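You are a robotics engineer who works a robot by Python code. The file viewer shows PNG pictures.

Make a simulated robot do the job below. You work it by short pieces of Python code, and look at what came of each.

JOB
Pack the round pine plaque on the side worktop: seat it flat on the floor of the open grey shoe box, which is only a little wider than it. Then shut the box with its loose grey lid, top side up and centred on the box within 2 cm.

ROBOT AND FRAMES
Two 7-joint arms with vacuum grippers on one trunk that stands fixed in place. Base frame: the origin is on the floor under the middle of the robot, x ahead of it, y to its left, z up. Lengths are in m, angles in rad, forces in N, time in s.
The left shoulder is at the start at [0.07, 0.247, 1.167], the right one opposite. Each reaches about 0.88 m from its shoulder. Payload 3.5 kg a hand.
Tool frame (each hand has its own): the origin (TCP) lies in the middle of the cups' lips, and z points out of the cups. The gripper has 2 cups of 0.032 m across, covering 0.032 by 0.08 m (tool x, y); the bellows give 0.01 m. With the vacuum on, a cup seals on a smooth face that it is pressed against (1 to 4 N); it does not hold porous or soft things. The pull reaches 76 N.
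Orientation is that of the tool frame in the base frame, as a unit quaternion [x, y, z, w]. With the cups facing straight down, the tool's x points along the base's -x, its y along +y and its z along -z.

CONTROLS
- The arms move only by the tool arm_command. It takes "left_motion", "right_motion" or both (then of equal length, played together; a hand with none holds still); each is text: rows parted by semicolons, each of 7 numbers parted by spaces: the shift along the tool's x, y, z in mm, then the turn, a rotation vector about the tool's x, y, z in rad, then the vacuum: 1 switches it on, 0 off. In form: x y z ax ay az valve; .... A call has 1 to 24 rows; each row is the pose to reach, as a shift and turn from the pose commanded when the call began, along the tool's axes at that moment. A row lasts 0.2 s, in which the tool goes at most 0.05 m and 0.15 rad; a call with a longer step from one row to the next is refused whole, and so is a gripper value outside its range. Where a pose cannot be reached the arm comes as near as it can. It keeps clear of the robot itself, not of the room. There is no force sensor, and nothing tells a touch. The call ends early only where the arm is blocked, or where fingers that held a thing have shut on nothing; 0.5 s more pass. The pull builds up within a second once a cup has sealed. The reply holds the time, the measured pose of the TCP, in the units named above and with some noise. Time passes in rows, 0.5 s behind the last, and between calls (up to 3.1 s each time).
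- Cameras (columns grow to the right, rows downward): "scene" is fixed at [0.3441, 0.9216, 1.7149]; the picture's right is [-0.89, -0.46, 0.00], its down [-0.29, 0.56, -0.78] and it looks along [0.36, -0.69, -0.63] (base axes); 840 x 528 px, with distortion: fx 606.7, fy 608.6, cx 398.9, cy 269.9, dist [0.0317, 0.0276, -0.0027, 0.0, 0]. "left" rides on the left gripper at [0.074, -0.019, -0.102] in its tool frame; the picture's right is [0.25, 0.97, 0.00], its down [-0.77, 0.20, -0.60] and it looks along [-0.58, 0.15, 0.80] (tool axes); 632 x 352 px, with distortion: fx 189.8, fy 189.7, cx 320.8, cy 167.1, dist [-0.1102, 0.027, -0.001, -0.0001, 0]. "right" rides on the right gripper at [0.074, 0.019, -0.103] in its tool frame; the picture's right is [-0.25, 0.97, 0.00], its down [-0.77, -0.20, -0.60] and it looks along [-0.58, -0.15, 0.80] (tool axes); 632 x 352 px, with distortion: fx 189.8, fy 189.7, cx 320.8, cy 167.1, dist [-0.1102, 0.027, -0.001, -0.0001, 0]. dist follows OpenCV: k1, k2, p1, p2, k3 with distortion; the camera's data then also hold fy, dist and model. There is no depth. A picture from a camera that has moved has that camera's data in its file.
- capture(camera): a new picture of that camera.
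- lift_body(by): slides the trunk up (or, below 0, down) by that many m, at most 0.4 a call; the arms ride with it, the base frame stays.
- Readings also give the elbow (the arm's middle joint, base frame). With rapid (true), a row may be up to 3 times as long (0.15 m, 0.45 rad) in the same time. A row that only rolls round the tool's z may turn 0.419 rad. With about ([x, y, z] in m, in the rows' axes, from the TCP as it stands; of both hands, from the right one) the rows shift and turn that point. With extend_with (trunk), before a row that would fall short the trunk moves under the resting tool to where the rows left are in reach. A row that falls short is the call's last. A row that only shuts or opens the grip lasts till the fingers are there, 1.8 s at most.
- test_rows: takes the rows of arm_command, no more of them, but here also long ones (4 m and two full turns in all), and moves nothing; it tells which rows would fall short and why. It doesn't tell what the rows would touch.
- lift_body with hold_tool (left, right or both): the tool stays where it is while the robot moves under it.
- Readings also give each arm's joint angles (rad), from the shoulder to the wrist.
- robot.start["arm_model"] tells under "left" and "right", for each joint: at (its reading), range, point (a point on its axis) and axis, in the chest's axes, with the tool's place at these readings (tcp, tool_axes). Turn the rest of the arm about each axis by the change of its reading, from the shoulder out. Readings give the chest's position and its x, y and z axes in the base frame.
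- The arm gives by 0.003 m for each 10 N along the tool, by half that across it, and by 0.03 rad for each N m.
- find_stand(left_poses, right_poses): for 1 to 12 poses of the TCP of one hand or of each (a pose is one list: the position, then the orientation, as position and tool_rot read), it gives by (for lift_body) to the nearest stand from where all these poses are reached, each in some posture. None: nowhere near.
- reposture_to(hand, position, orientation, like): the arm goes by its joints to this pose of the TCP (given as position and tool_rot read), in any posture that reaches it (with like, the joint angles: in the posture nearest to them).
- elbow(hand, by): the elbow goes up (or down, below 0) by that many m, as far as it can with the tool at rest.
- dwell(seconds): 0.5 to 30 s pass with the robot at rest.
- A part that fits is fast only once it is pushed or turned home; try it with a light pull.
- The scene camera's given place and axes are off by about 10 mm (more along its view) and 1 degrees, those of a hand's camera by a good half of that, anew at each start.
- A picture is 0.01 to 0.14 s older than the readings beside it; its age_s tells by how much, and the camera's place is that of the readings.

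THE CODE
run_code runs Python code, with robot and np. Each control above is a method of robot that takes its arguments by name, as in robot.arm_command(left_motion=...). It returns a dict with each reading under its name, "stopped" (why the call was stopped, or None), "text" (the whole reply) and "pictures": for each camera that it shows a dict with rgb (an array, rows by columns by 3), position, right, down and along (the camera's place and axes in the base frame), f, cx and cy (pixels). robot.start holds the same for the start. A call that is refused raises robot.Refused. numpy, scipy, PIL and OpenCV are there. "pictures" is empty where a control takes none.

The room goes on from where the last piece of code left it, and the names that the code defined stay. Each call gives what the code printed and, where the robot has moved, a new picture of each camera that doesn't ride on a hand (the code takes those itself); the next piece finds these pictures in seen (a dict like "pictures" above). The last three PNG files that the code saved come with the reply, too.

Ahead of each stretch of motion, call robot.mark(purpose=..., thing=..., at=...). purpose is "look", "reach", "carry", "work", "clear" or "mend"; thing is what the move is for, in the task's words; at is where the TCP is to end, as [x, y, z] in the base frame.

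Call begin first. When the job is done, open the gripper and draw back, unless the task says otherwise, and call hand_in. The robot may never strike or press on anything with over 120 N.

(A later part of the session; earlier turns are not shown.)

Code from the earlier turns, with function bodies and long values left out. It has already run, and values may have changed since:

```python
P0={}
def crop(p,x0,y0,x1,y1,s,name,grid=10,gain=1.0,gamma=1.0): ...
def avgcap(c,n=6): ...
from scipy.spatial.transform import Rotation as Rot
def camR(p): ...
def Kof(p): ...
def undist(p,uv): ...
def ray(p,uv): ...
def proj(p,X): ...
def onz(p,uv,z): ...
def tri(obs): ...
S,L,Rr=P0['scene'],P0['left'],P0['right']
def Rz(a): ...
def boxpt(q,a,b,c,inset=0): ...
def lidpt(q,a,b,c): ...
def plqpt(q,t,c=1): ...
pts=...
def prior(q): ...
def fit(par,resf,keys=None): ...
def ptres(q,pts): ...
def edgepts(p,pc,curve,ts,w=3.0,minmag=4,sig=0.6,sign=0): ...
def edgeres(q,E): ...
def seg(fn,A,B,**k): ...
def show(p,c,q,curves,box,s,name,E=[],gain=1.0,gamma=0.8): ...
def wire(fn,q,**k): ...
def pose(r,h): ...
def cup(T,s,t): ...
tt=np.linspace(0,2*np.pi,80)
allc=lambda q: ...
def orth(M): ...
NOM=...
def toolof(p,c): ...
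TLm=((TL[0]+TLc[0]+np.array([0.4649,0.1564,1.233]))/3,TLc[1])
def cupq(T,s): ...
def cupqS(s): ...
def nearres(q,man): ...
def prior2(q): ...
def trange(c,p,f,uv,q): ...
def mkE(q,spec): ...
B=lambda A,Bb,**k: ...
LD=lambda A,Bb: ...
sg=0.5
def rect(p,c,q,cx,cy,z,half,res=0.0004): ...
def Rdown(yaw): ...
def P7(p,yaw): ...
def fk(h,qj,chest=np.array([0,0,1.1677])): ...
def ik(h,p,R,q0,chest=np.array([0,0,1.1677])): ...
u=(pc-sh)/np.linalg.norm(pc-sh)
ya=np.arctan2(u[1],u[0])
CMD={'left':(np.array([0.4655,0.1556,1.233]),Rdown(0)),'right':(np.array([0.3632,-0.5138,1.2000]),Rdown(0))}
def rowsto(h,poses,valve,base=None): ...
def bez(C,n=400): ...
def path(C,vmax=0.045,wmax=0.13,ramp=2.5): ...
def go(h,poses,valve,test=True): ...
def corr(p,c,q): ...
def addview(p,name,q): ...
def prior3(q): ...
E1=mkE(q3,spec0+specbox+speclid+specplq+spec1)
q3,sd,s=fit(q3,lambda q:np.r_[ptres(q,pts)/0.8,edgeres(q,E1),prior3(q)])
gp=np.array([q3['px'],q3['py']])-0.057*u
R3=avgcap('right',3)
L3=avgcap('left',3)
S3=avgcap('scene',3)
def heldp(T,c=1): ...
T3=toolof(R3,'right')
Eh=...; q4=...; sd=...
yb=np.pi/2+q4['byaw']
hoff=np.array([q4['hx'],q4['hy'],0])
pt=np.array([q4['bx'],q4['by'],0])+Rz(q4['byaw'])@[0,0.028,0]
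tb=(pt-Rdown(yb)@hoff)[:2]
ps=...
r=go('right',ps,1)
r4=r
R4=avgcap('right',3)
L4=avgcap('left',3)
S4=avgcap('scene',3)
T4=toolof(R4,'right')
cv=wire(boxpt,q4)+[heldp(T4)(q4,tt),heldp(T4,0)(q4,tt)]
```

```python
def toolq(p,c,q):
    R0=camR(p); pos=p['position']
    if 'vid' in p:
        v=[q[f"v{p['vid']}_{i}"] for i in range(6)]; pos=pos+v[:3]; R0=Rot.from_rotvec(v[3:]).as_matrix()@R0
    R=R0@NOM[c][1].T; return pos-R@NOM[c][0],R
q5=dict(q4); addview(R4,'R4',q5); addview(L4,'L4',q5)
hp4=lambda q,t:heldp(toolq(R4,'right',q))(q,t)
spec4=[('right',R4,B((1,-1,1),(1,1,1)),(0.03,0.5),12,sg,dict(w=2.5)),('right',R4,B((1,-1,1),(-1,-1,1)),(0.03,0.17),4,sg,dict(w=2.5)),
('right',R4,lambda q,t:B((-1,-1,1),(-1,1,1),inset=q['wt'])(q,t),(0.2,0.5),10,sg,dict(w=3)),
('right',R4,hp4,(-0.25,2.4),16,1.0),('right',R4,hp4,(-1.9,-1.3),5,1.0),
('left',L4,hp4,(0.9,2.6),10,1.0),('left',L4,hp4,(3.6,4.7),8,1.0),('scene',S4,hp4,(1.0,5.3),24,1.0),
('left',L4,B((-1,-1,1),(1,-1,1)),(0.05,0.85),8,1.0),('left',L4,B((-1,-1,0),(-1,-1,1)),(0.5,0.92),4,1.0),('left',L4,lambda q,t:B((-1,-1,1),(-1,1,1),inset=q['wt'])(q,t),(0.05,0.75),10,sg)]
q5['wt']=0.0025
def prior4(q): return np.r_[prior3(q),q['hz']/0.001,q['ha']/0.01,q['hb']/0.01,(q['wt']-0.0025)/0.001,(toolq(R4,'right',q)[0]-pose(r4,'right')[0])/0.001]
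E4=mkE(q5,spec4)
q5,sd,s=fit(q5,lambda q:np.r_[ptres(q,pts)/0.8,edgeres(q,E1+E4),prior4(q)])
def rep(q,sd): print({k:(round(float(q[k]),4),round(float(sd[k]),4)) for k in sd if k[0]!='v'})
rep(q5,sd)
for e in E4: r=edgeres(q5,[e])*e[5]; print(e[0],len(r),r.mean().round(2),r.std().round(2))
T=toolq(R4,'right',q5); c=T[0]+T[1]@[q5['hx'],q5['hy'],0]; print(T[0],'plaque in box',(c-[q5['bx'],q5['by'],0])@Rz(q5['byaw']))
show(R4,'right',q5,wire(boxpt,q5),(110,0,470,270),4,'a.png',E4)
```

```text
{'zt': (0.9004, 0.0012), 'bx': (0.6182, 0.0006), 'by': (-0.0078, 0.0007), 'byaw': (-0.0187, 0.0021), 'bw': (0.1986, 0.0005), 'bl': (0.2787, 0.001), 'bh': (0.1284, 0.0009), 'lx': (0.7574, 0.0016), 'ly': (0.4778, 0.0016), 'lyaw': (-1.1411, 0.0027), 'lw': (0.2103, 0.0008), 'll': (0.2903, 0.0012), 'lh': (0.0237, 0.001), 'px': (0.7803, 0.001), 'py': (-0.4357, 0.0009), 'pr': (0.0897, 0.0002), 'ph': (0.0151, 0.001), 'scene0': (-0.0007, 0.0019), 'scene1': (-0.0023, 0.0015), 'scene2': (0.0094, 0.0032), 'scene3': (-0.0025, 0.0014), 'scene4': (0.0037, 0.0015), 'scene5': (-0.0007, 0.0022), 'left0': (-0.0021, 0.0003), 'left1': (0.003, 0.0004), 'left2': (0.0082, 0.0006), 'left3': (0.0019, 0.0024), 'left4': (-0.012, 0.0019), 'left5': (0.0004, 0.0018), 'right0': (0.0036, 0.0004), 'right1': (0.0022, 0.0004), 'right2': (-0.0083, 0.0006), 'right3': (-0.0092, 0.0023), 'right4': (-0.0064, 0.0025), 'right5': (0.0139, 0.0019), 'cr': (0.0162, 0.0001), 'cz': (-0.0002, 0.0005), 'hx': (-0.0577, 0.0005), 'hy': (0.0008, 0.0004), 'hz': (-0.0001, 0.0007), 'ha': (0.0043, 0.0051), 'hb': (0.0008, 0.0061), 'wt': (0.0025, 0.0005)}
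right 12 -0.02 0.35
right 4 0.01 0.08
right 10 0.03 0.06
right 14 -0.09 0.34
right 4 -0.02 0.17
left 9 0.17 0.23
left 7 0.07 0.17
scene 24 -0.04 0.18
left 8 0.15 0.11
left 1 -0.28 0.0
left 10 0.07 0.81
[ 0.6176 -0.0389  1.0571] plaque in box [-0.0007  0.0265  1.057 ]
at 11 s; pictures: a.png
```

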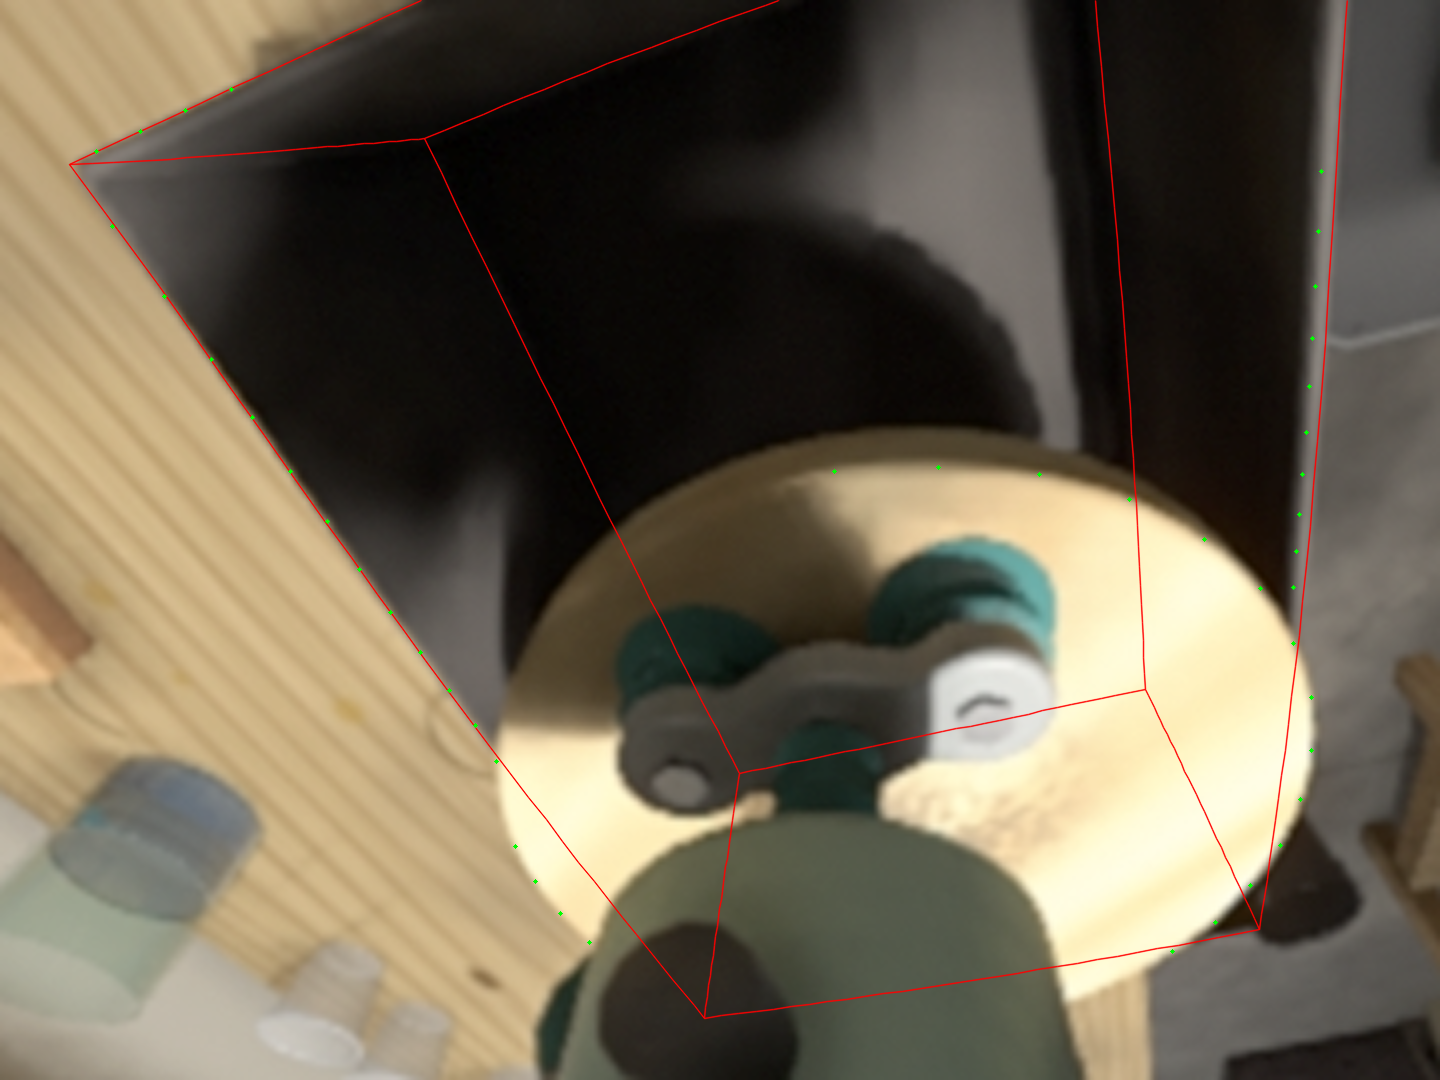

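```python
tb2=tb+[0.0005,0.003]
ps=[(np.r_[tb2,z],Rdown(yb)) for z in (1.050,1.038,1.022,1.002,0.980,0.959,0.942,0.930,0.922,0.918,0.915)]
r=go('right',ps,1); r5=r
R5=avgcap('right',3); L5=avgcap('left',3); S5=avgcap('scene',3); T5=toolof(R5,'right'); print(T5)
cv=wire(boxpt,q5)+[heldp(T5)(q5,tt)]
show(R5,'right',q5,cv,(0,0,632,352),2.5,'a.png',gamma=0.6); show(L5,'left',q5,cv,(100,40,340,220),5,'b.png'); show(S5,'scene',q5,cv,(400,130,620,360),5,'c.png')
```

```text
clock: 13.5
left_position: [0.4651, 0.1562, 1.2335]
left_tool_rot: [0.001, 1.0, 0.0, 0.0]
left_joint angles: [2.777, 0.246, 0.784, 1.717, 1.077, -1.082, -0.307]
left_elbow: [0.2155, 0.3142, 1.4875]
right_position: [0.6193, -0.0351, 0.9212]
right_tool_rot: [-0.7, 0.714, 0.002, 0.001]
right_joint angles: [2.093, -0.239, 0.36, 1.269, 0.276, -0.799, -1.368]
right_elbow: [0.3834, -0.1497, 1.3132]
right joints allow a turn about the tool's z of: [5.061, -1.222]
trunk travel left (down, up): [-0.663, 0.177]
chest position: [-0.0002, 0.0004, 1.1672]
chest axes: [[1.0, 0.0, 0.0008], [0.0, 1.0, -0.0003], [-0.0008, 0.0003, 1.0]]
stopped None | cmd [ 0.6187 -0.0346  0.915 ] err mm [ 0.6 -0.5  6.2] rot err [ 0.0043  0.0014 -0.0015]
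(array([ 0.6174, -0.0357,  0.9212]), array([[-0.0186, -0.9998, -0.0015],
       [-0.9998,  0.0186,  0.0025],
       [-0.0025,  0.0015, -1.    ]]))
at 14 s; pictures: scene, a.png, b.png, c.png
```

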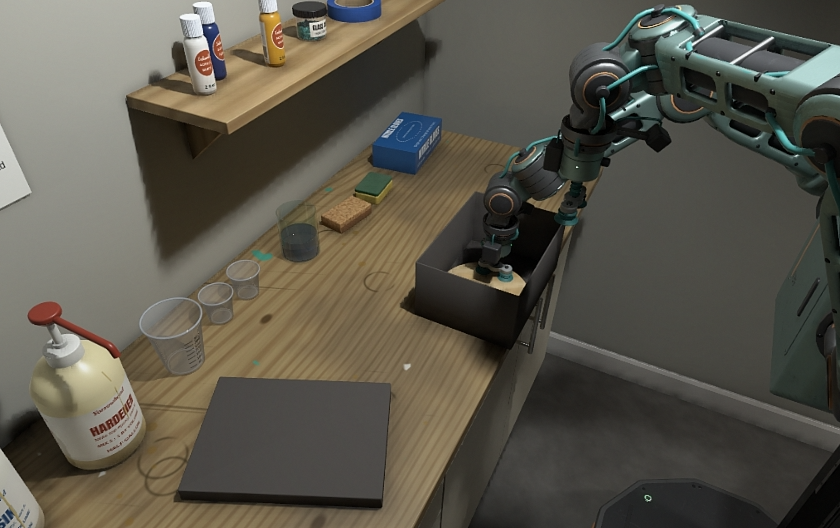

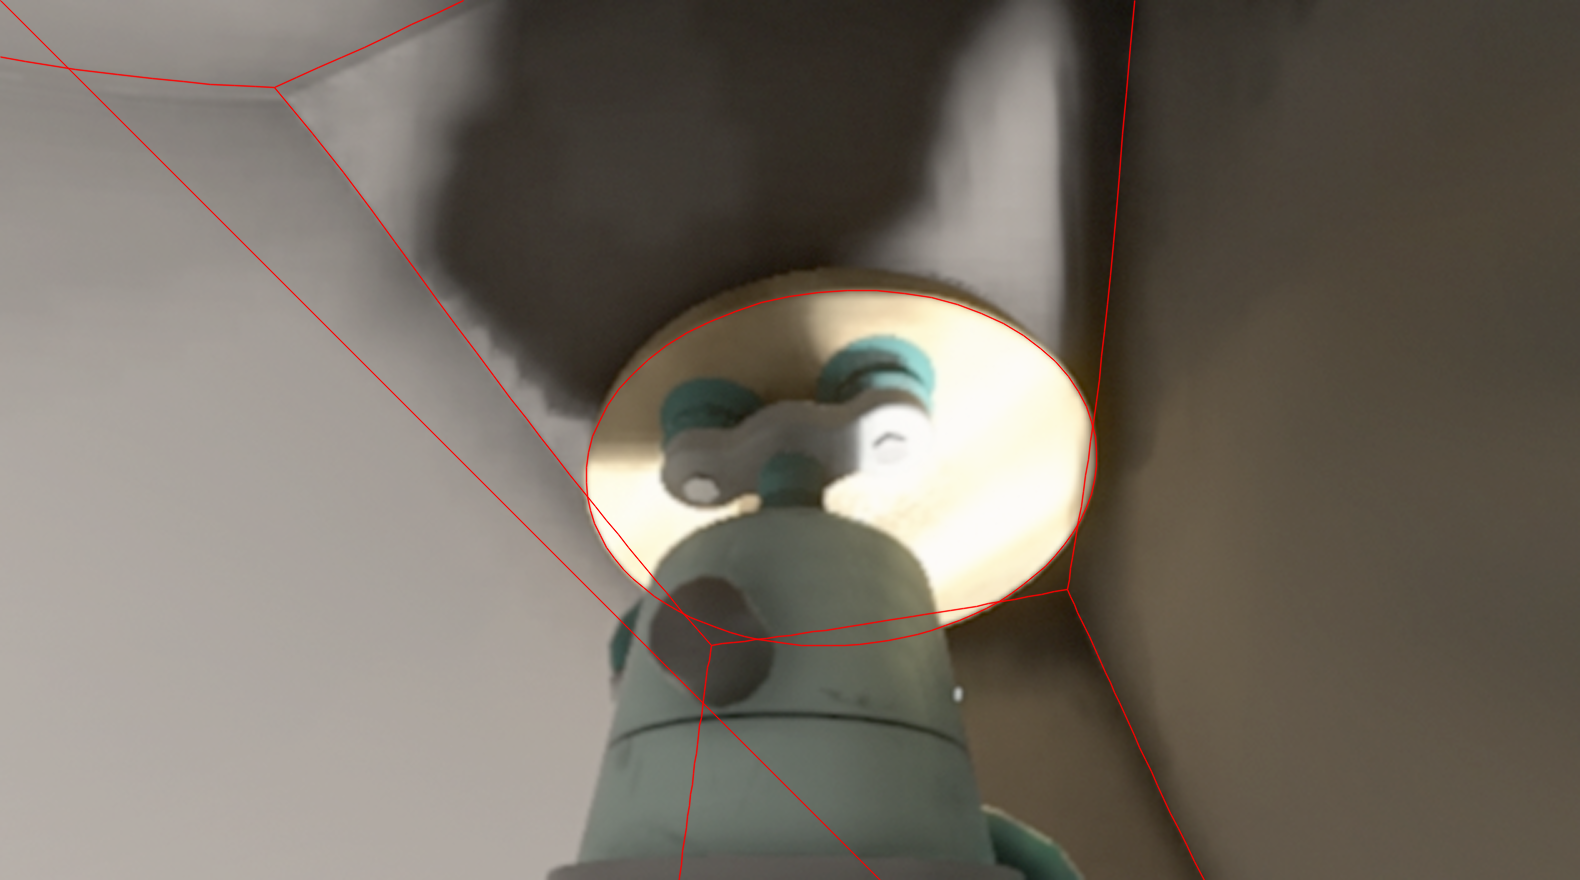

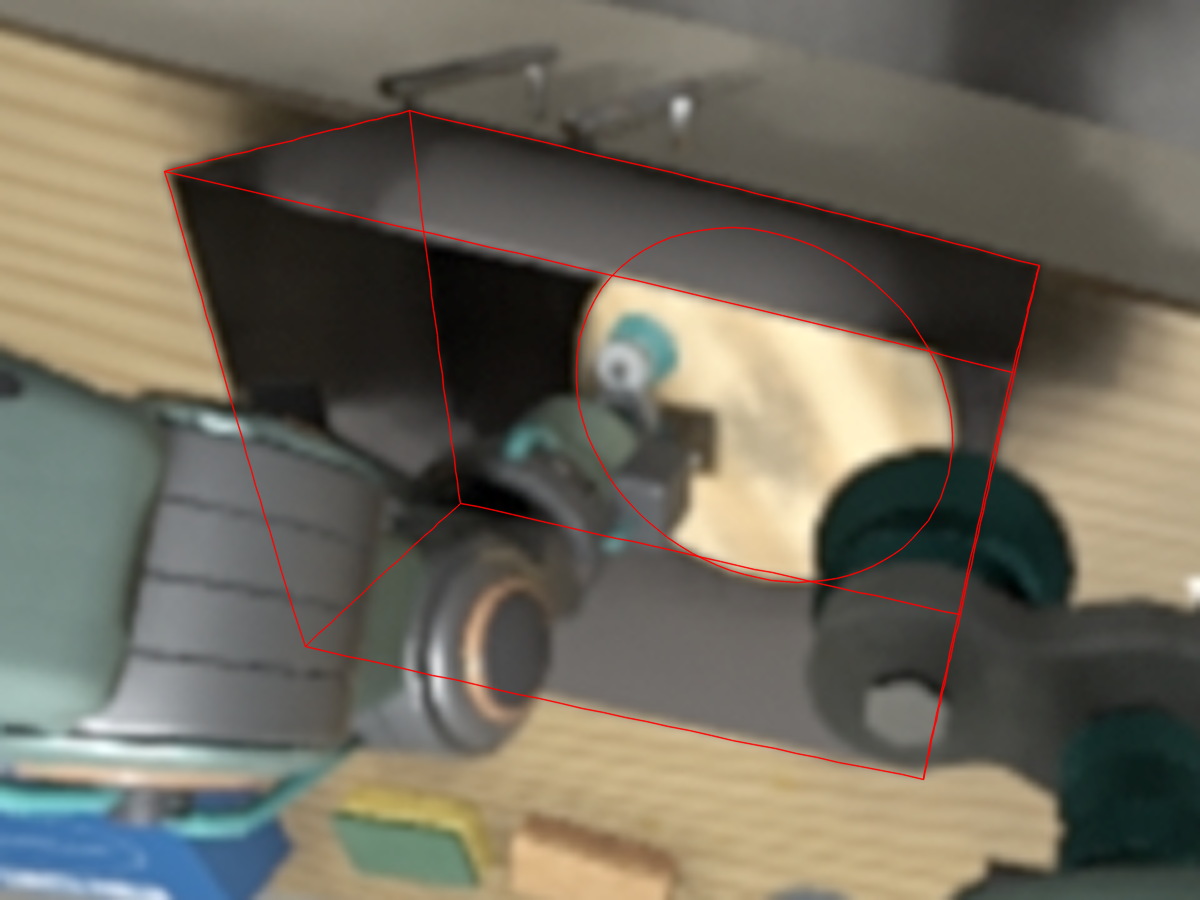

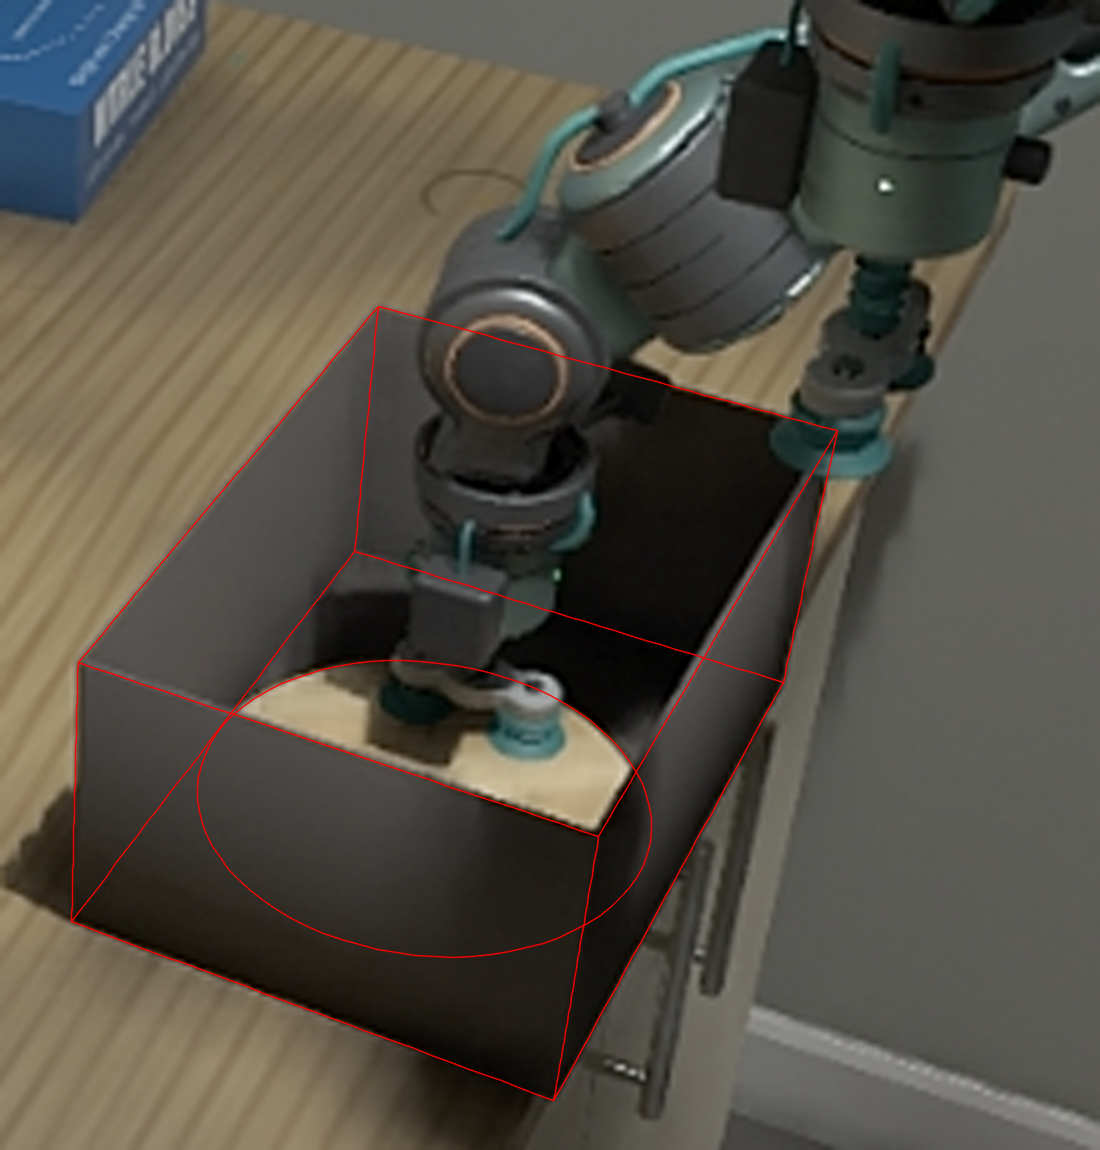

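```python
def fakecam(c,p,yaw):
    R=Rdown(yaw); o={k:v for k,v in P0[c].items() if k!='vid'}; o['position']=np.array(p)+R@NOM[c][0]; o['right'],o['down'],o['along']=(R@NOM[c][1]).T; return corr(o,c,q5)
C=np.vstack([boxpt(q5,a,b,1) for a,b in((-1,-1),(1,-1),(-1,1),(1,1))])
for p,yaw in [((0.47,-0.33,1.10),0.2),((0.45,-0.30,1.12),0.0),((0.55,-0.32,1.12),0.3),((0.6,-0.32,1.12),0.4),((0.56,-0.30,1.14),0.2),((0.42,-0.22,1.12),1.55),((0.38,-0.2,1.12),1.55)]:
    print(p,yaw,proj(fakecam('right',p,yaw),C).round().tolist(),proj(fakecam('right',p,yaw),C+[0,0,0.035]).round().tolist())
```

```text
(0.47, -0.33, 1.1) 0.2 [[474.0, 148.0], [426.0, 240.0], [812.0, 130.0], [565.0, 230.0]] [[494.0, 166.0], [434.0, 257.0], [1067.0, 145.0], [592.0, 249.0]]
(0.45, -0.3, 1.12) 0.0 [[453.0, 132.0], [434.0, 225.0], [925.0, 29.0], [597.0, 197.0]] [[470.0, 147.0], [443.0, 241.0], [1370.0, -21.0], [635.0, 215.0]]
(0.55, -0.32, 1.12) 0.3 [[478.0, 91.0], [417.0, 210.0], [817.0, 85.0], [552.0, 210.0]] [[502.0, 102.0], [425.0, 228.0], [1084.0, 78.0], [575.0, 227.0]]
(0.6, -0.32, 1.12) 0.4 [[500.0, 59.0], [417.0, 197.0], [852.0, 77.0], [548.0, 208.0]] [[533.0, 65.0], [426.0, 214.0], [1161.0, 64.0], [569.0, 225.0]]
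(0.56, -0.3, 1.14) 0.2 [[456.0, 61.0], [414.0, 191.0], [894.0, -6.0], [563.0, 183.0]] [[477.0, 67.0], [423.0, 207.0], [1288.0, -76.0], [589.0, 197.0]]
(0.42, -0.22, 1.12) 1.55 [[269.0, 180.0], [166.0, 203.0], [321.0, 265.0], [247.0, 273.0]] [[264.0, 198.0], [153.0, 219.0], [322.0, 280.0], [244.0, 287.0]]
(0.38, -0.2, 1.12) 1.55 [[238.0, 176.0], [141.0, 199.0], [303.0, 264.0], [230.0, 271.0]] [[229.0, 194.0], [125.0, 216.0], [302.0, 279.0], [225.0, 285.0]]
at 14 s; pictures: none, as the robot has not moved
```

```python
park=np.array([0.38,-0.21,1.12])
X=np.vstack([bez([np.r_[tb2,0.922,yb],np.r_[tb2,1.02,yb]],100),bez([np.r_[tb2,1.02,yb],np.r_[tb2,1.11,yb],np.r_[0.54,-0.09,1.12,yb],np.r_[park,yb]])[1:]])
ps=[(np.r_[tb2,z],Rdown(yb)) for z in (0.917,0.919,0.922)]+path(X,vmax=0.042)
print(len(ps))
robot.mark(purpose='clear',thing='round pine plaque',at=park.tolist())
r=go('right',ps,0); r6=r
R6=avgcap('right',3); L6=avgcap('left',3); S6=avgcap('scene',3)
cv=wire(boxpt,q5)+[heldp(T5)(q5,tt)]
show(R6,'right',q5,cv,(0,0,632,352),2.5,'a.png'); show(L6,'left',q5,cv,(100,40,340,220),5,'b.png'); show(S6,'scene',q5,cv,(400,130,620,360),5,'c.png')
```

```text
16
clock: 17.2
left_position: [0.4662, 0.1566, 1.2319]
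left_tool_rot: [0.001, 1.0, 0.0, 0.0]
left_joint angles: [2.777, 0.246, 0.784, 1.716, 1.079, -1.084, -0.307]
left_elbow: [0.2166, 0.3119, 1.4872]
right_position: [0.3804, -0.2092, 1.122]
right_tool_rot: [-0.7, 0.714, 0.001, 0.001]
right_joint angles: [2.964, 0.361, 0.501, 2.279, 0.579, -0.784, -1.515]
right_elbow: [0.1568, -0.3584, 1.4935]
right joints allow a turn about the tool's z of: [4.538, -1.396]
trunk travel left (down, up): [-0.663, 0.177]
chest position: [-0.0007, -0.0001, 1.1675]
chest axes: [[1.0, 0.0, -0.0001], [0.0, 1.0, -0.0002], [0.0001, 0.0002, 1.0]]
stopped None | cmd [ 0.38 -0.21  1.12] err mm [0.4 0.8 2. ] rot err [ 0.0028 -0.     -0.0015]
at 17 s; pictures: scene, a.png, b.png, c.png
```

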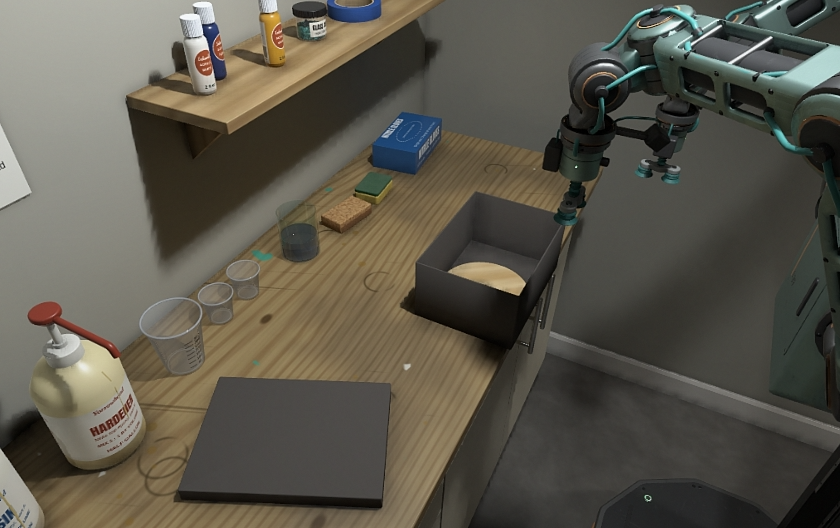

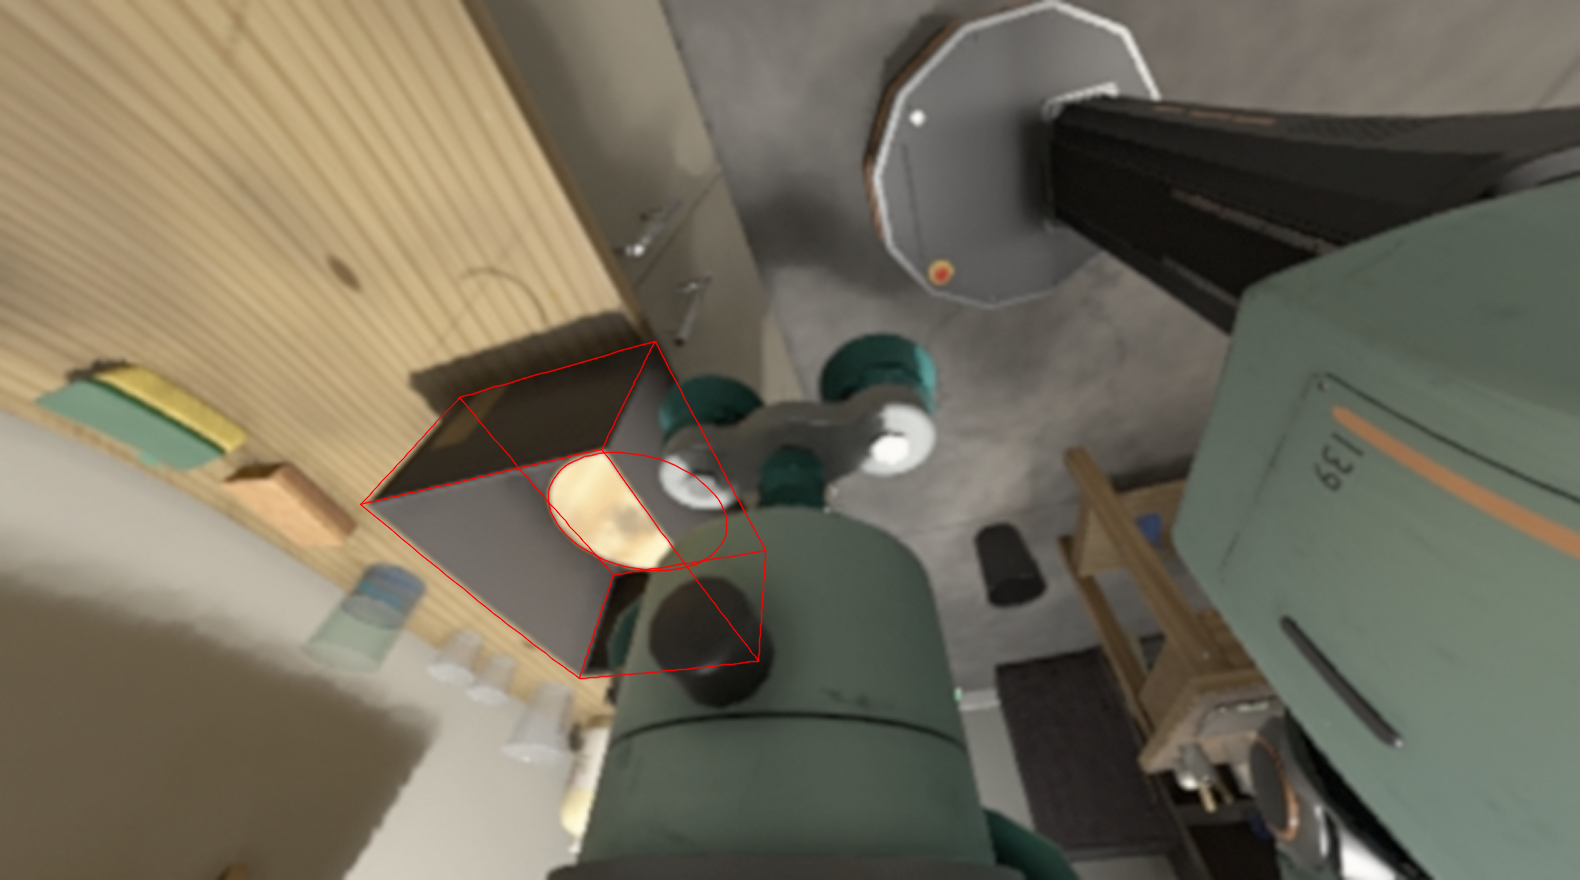

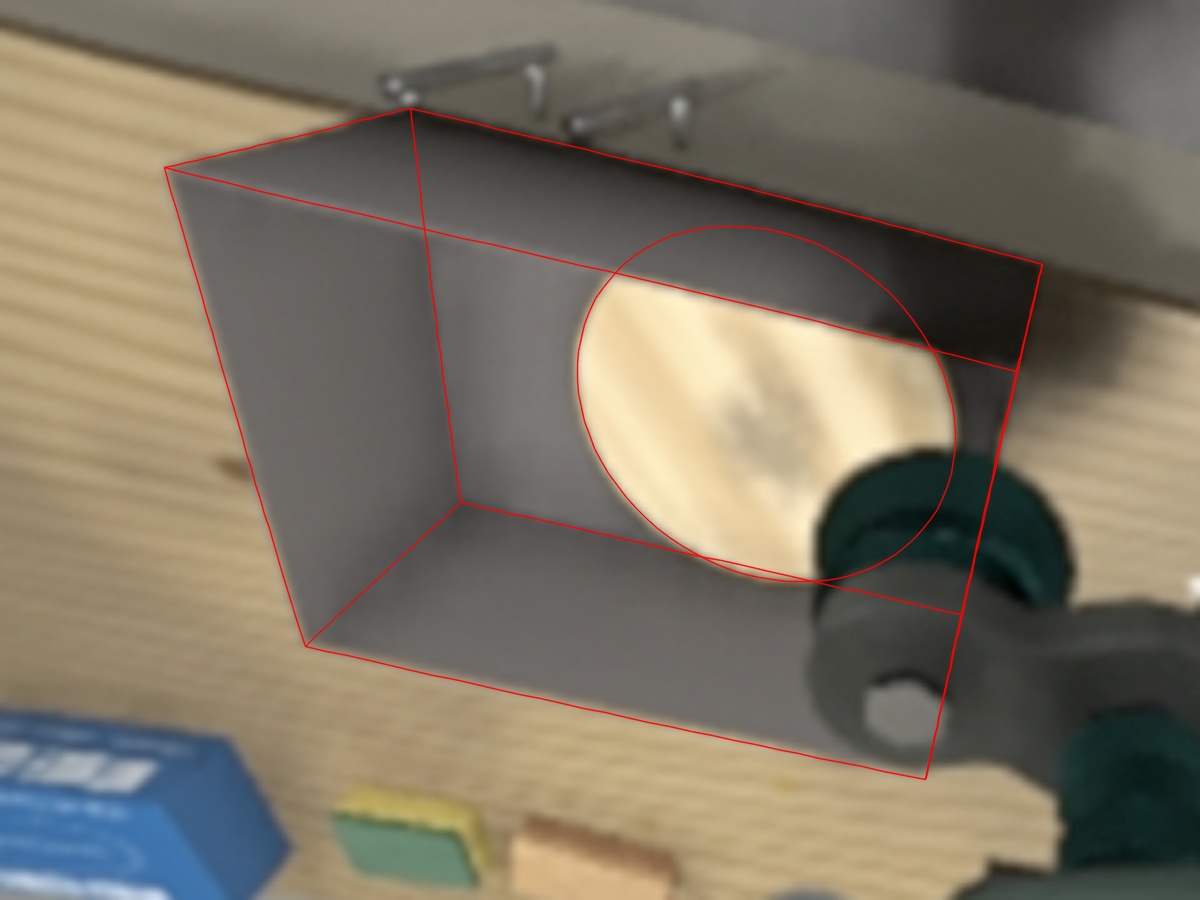

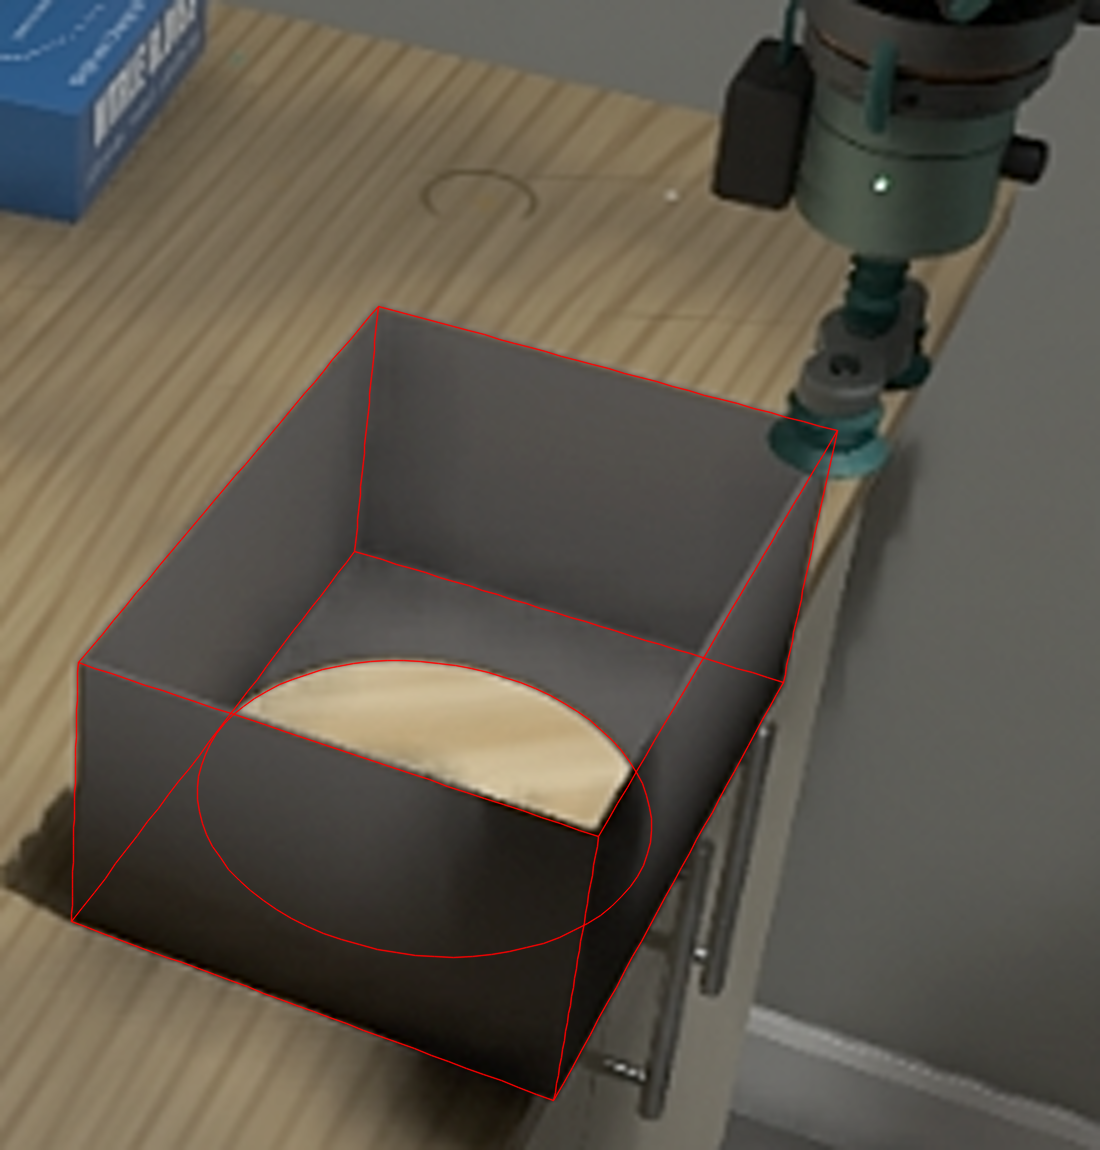

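```python
lc=np.array([q5['lx'],q5['ly']]); yl=q5['lyaw']; ul=Rz(yl)[:2,1]; gl=lc-0.048*ul; zl=q5['zt']+q5['lh']
ps=path([np.r_[CMD['left'][0],0],np.r_[0.58,0.30,1.17,yl*0.5],np.r_[gl-0.01*ul,1.06,yl],np.r_[gl,zl+0.04,yl]])
print(len(ps))
robot.mark(purpose='reach',thing='grey lid',at=[float(gl[0]),float(gl[1]),float(zl)])
r=go('left',ps,0); r7=r
L7=avgcap('left',3); S7=avgcap('scene',3); R7=avgcap('right',3); print(toolof(L7,'left'))
cv=wire(boxpt,q5)+wire(lidpt,q5)
show(L7,'left',q5,wire(lidpt,q5),(0,0,632,352),2.5,'a.png')
```

```text
13
clock: 20.4
left_position: [0.7135, 0.4585, 0.9637]
left_tool_rot: [0.541, 0.841, 0.001, -0.002]
left_joint angles: [1.848, 0.298, -0.002, 0.588, 0.255, -1.239, -1.674]
left_elbow: [0.4062, 0.3527, 1.23]
right_position: [0.3805, -0.2095, 1.1216]
right_tool_rot: [-0.7, 0.714, 0.003, 0.001]
right_joint angles: [2.962, 0.36, 0.499, 2.278, 0.578, -0.784, -1.515]
right_elbow: [0.1571, -0.36, 1.4966]
left joints allow a turn about the tool's z of: [2.094, -5.061]
trunk travel left (down, up): [-0.663, 0.177]
chest position: [-0.0007, -0.0002, 1.1676]
chest axes: [[1.0, 0.0, -0.0001], [0.0, 1.0, -0.0001], [0.0001, 0.0001, 1.0]]
stopped None | cmd [0.7137 0.4578 0.9641] err mm [-0.2  0.7 -0.4] rot err [ 0.0038  0.0023 -0.0022]
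(array([0.7148, 0.4581, 0.9645]), array([[-0.414 ,  0.9103, -0.0022],
       [ 0.9103,  0.414 ,  0.0015],
       [ 0.0023, -0.0014, -1.    ]]))
at 20 s; pictures: scene, a.png
```

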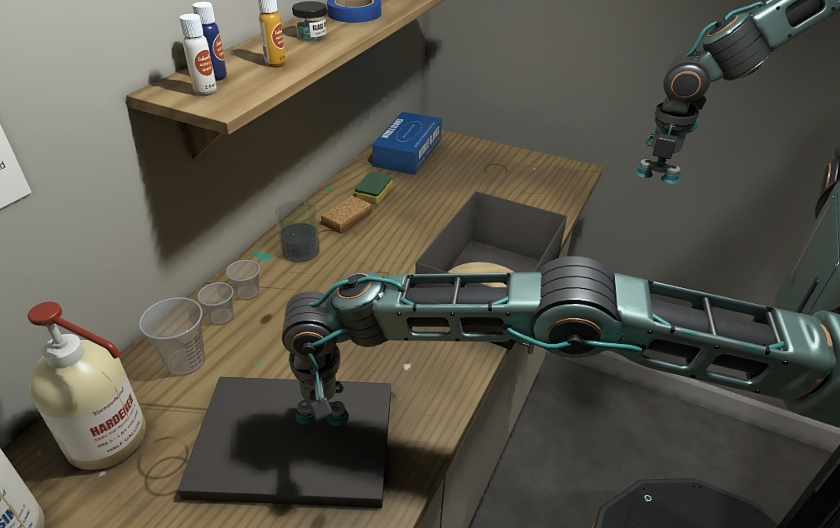

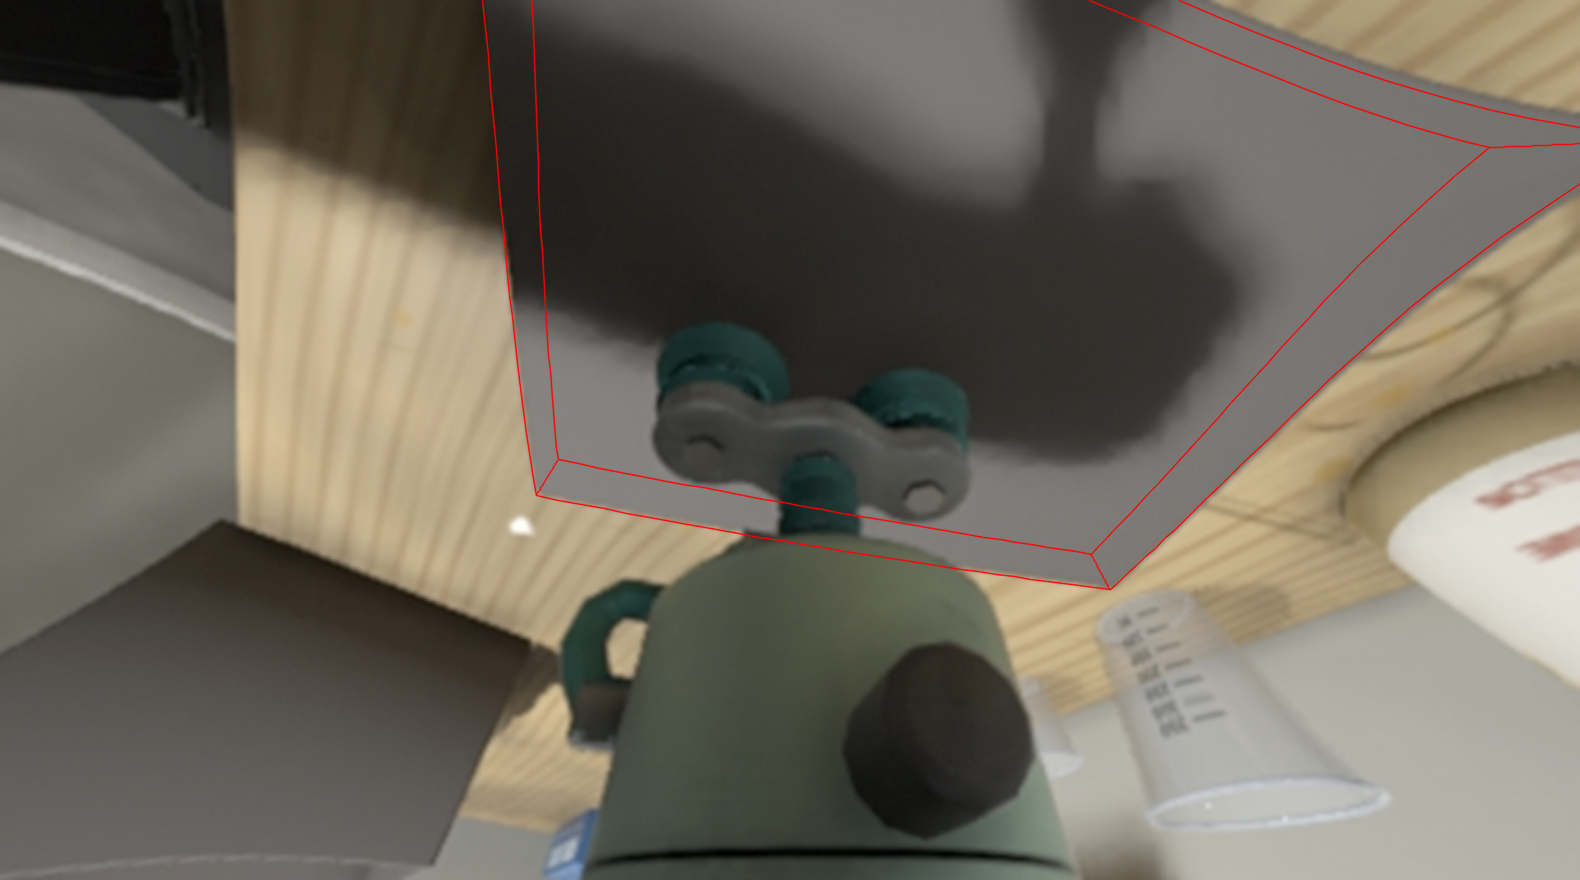

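```python
q6=dict(q5); addview(L7,'L7',q6); addview(R6,'R6',q6)
spec7=[('left',L7,LD((1,-1,1),(-1,-1,1)),(0.03,0.45),10,sg,dict(w=3)),('left',L7,LD((1,-1,1),(1,1,1)),(0.02,0.28),8,sg,dict(w=3)),('left',L7,LD((1,-1,1),(1,1,1)),(0.74,0.97),6,sg,dict(w=3)),
('left',L7,LD((1,1,1),(-1,1,1)),(0.03,0.85),14,sg,dict(w=3)),('left',L7,LD((-1,1,1),(-1,-1,1)),(0.08,0.36),12,sg,dict(w=6)),
('left',L7,B((1,1,0),(-1,1,0)),(0.05,0.85),8,sg,dict(w=3)),('left',L7,B((-1,1,0),(-1,1,1)),(0.05,0.5),6,sg,dict(w=3)),('left',L7,B((1,1,0),(1,1,1)),(0.5,0.95),6,sg,dict(w=3)),
('right',R6,B((1,-1,1),(1,1,1)),(0.03,0.9),10,sg),('right',R6,B((1,-1,0),(1,-1,1)),(0.4,0.92),5,sg),('right',R6,lambda q,t:B((-1,-1,1),(-1,1,1),inset=q['wt'])(q,t),(0.03,0.25),6,sg),('right',R6,B((-1,-1,1),(1,-1,1)),(0.3,0.9),6,sg),
('scene',S7,B((-1,-1,1),(1,-1,1)),(0.03,0.95),10,sg),('scene',S7,B((-1,-1,1),(-1,-1,0)),(0.08,0.4),4,sg)]
def prior5(q): return np.r_[prior4(q),(toolq(L7,'left',q)[0]-pose(r7,'left')[0])/0.001,(toolq(R6,'right',q)[0]-pose(r6,'right')[0])/0.001]
E7=mkE(q6,spec7)
q6,sd,s=fit(q6,lambda q:np.r_[ptres(q,pts)/0.8,edgeres(q,E1+E4+E7),prior5(q)])
rep(q6,sd)
for e in E7:
    if len(e[3]): r=edgeres(q6,[e])*e[5]; print(e[0],len(r),r.mean().round(2),r.std().round(2))
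print('lid top',q6['zt']+q6['lh'],toolq(L7,'left',q6)[0])
show(L7,'left',q6,wire(lidpt,q6),(0,0,632,352),2.5,'a.png',E7)
```

```text
{'zt': (0.9001, 0.0009), 'bx': (0.618, 0.0005), 'by': (-0.0073, 0.0005), 'byaw': (-0.0184, 0.0016), 'bw': (0.1989, 0.0004), 'bl': (0.2793, 0.0007), 'bh': (0.1285, 0.0007), 'lx': (0.7574, 0.0008), 'ly': (0.4795, 0.0008), 'lyaw': (-1.1397, 0.0017), 'lw': (0.2105, 0.0006), 'll': (0.291, 0.0008), 'lh': (0.0238, 0.0007), 'px': (0.7807, 0.0009), 'py': (-0.4357, 0.0008), 'pr': (0.0899, 0.0002), 'ph': (0.0149, 0.0008), 'scene0': (-0.0012, 0.0016), 'scene1': (-0.0026, 0.0013), 'scene2': (0.0066, 0.0017), 'scene3': (-0.0033, 0.0012), 'scene4': (0.0035, 0.0015), 'scene5': (-0.0012, 0.0013), 'left0': (-0.0021, 0.0002), 'left1': (0.0029, 0.0004), 'left2': (0.0083, 0.0006), 'left3': (0.0007, 0.0017), 'left4': (-0.0115, 0.0015), 'left5': (-0.0003, 0.0014), 'right0': (0.0038, 0.0003), 'right1': (0.0022, 0.0004), 'right2': (-0.0084, 0.0006), 'right3': (-0.0094, 0.0018), 'right4': (-0.0078, 0.002), 'right5': (0.0139, 0.0016), 'cr': (0.0162, 0.0001), 'cz': (-0.0002, 0.0005), 'hx': (-0.0577, 0.0005), 'hy': (0.0006, 0.0004), 'hz': (-0.0001, 0.0007), 'ha': (0.004, 0.005), 'hb': (0.0015, 0.006), 'wt': (0.0026, 0.0005)}
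left 10 0.01 0.17
left 8 -0.03 0.18
left 6 0.15 0.09
left 14 -0.02 0.19
left 11 0.01 0.24
left 8 0.03 0.15
left 6 0.02 0.15
left 6 -0.13 0.15
right 10 -0.02 0.14
right 3 0.26 0.05
right 6 0.06 0.11
right 6 -0.09 0.17
scene 10 0.06 0.07
scene 4 0.19 0.11
lid top 0.9238957187675061 [0.7146 0.4579 0.9637]
at 20 s; pictures: a.png
```

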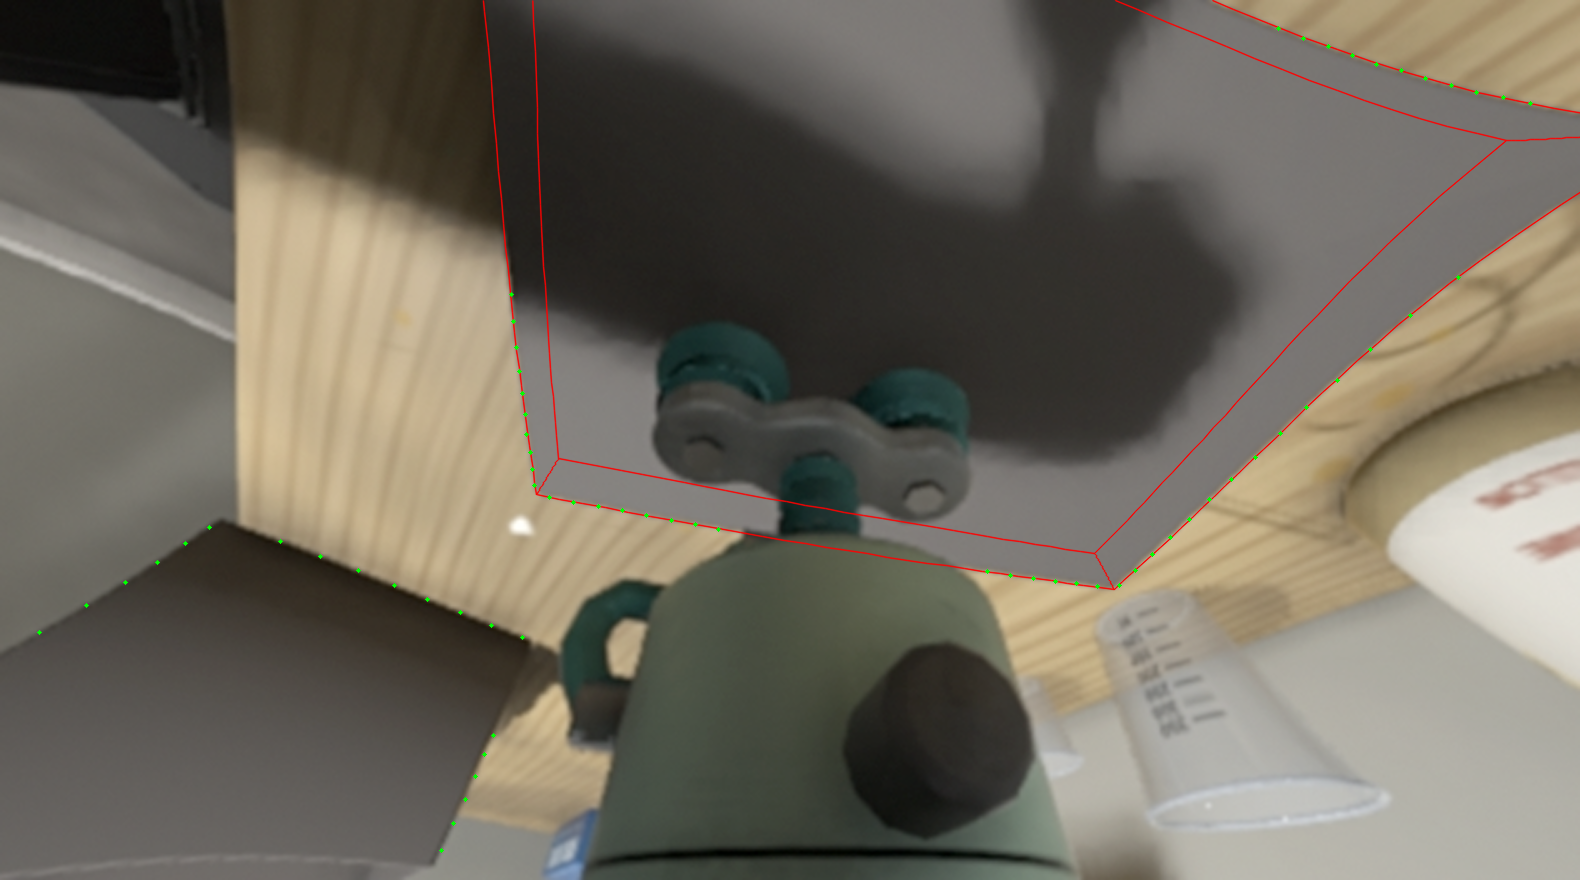

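```python
lc=np.array([q6['lx'],q6['ly']]); yl=q6['lyaw']; ul=Rz(yl)[:2,1]; gl=lc-0.049*ul
ps=[(np.r_[gl,z],Rdown(yl)) for z in (0.950,0.936,0.927,0.922,0.9195)]
r=go('left',ps,[0,0,0,1,1]); r8=r
L8=avgcap('left',3); T8=toolof(L8,'left'); print(T8)
if (T8[0][2]+pose(r,'left')[0][2])/2>0.9215:
    robot.mark(purpose='carry',thing='grey lid',at=[0.617,-0.056,1.032])
    ps=[(np.r_[gl-b*ul,z],Rdown(yl)) for z,b in ((0.921,0),(0.926,0),(0.935,0),(0.95,0.002),(0.968,0.005),(0.98,0.008))]
    r=go('left',ps,1); r9=r
    L9=avgcap('left',3); S9=avgcap('scene',3)
    show(L9,'left',q6,[],(0,0,632,352),2.5,'b.png')
show(L8,'left',q6,wire(lidpt,q6),(0,0,632,352),2.5,'a.png')
```

```text
clock: 21.6
left_position: [0.7106, 0.4587, 0.922]
left_tool_rot: [0.54, 0.842, 0.001, -0.002]
left_joint angles: [1.766, 0.309, 0.021, 0.553, 0.225, -1.197, -1.651]
left_elbow: [0.4101, 0.358, 1.202]
right_position: [0.3801, -0.21, 1.1215]
right_tool_rot: [-0.7, 0.714, 0.002, 0.002]
right_joint angles: [2.962, 0.36, 0.499, 2.279, 0.578, -0.784, -1.515]
right_elbow: [0.1584, -0.3592, 1.4966]
left joints allow a turn about the tool's z of: [2.094, -5.061]
trunk travel left (down, up): [-0.663, 0.177]
chest position: [-0.0013, -0.0011, 1.168]
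chest axes: [[1.0, 0.0001, 0.0007], [-0.0001, 1.0, 0.0007], [-0.0007, -0.0007, 1.0]]
stopped None | cmd [0.7129 0.459  0.9195] err mm [-2.3 -0.3  2.5] rot err [ 0.0038  0.0023 -0.0008]
(array([0.7138, 0.4603, 0.9227]), array([[-0.4159,  0.9094, -0.0031],
       [ 0.9094,  0.4159,  0.0027],
       [ 0.0037, -0.0018, -1.    ]]))
clock: 23.2
left_position: [0.7047, 0.4533, 0.9801]
left_tool_rot: [0.54, 0.842, 0.001, -0.002]
left_joint angles: [1.929, 0.298, -0.021, 0.698, 0.246, -1.208, -1.66]
left_elbow: [0.401, 0.3518, 1.2603]
right_position: [0.3804, -0.2091, 1.1212]
right_tool_rot: [-0.7, 0.714, 0.003, 0.001]
right_joint angles: [2.962, 0.36, 0.499, 2.278, 0.578, -0.784, -1.515]
right_elbow: [0.157, -0.3569, 1.4954]
left joints allow a turn about the tool's z of: [2.269, -5.236]
trunk travel left (down, up): [-0.663, 0.177]
chest position: [0.0003, -0.0009, 1.1673]
chest axes: [[1.0, 0.0, 0.0], [0.0, 1.0, 0.0003], [0.0, -0.0003, 1.0]]
stopped None | cmd [0.7056 0.4557 0.98  ] err mm [-0.9 -2.4  0.1] rot err [ 0.0038  0.0023 -0.0008]
at 23 s; pictures: scene, b.png, a.png
```

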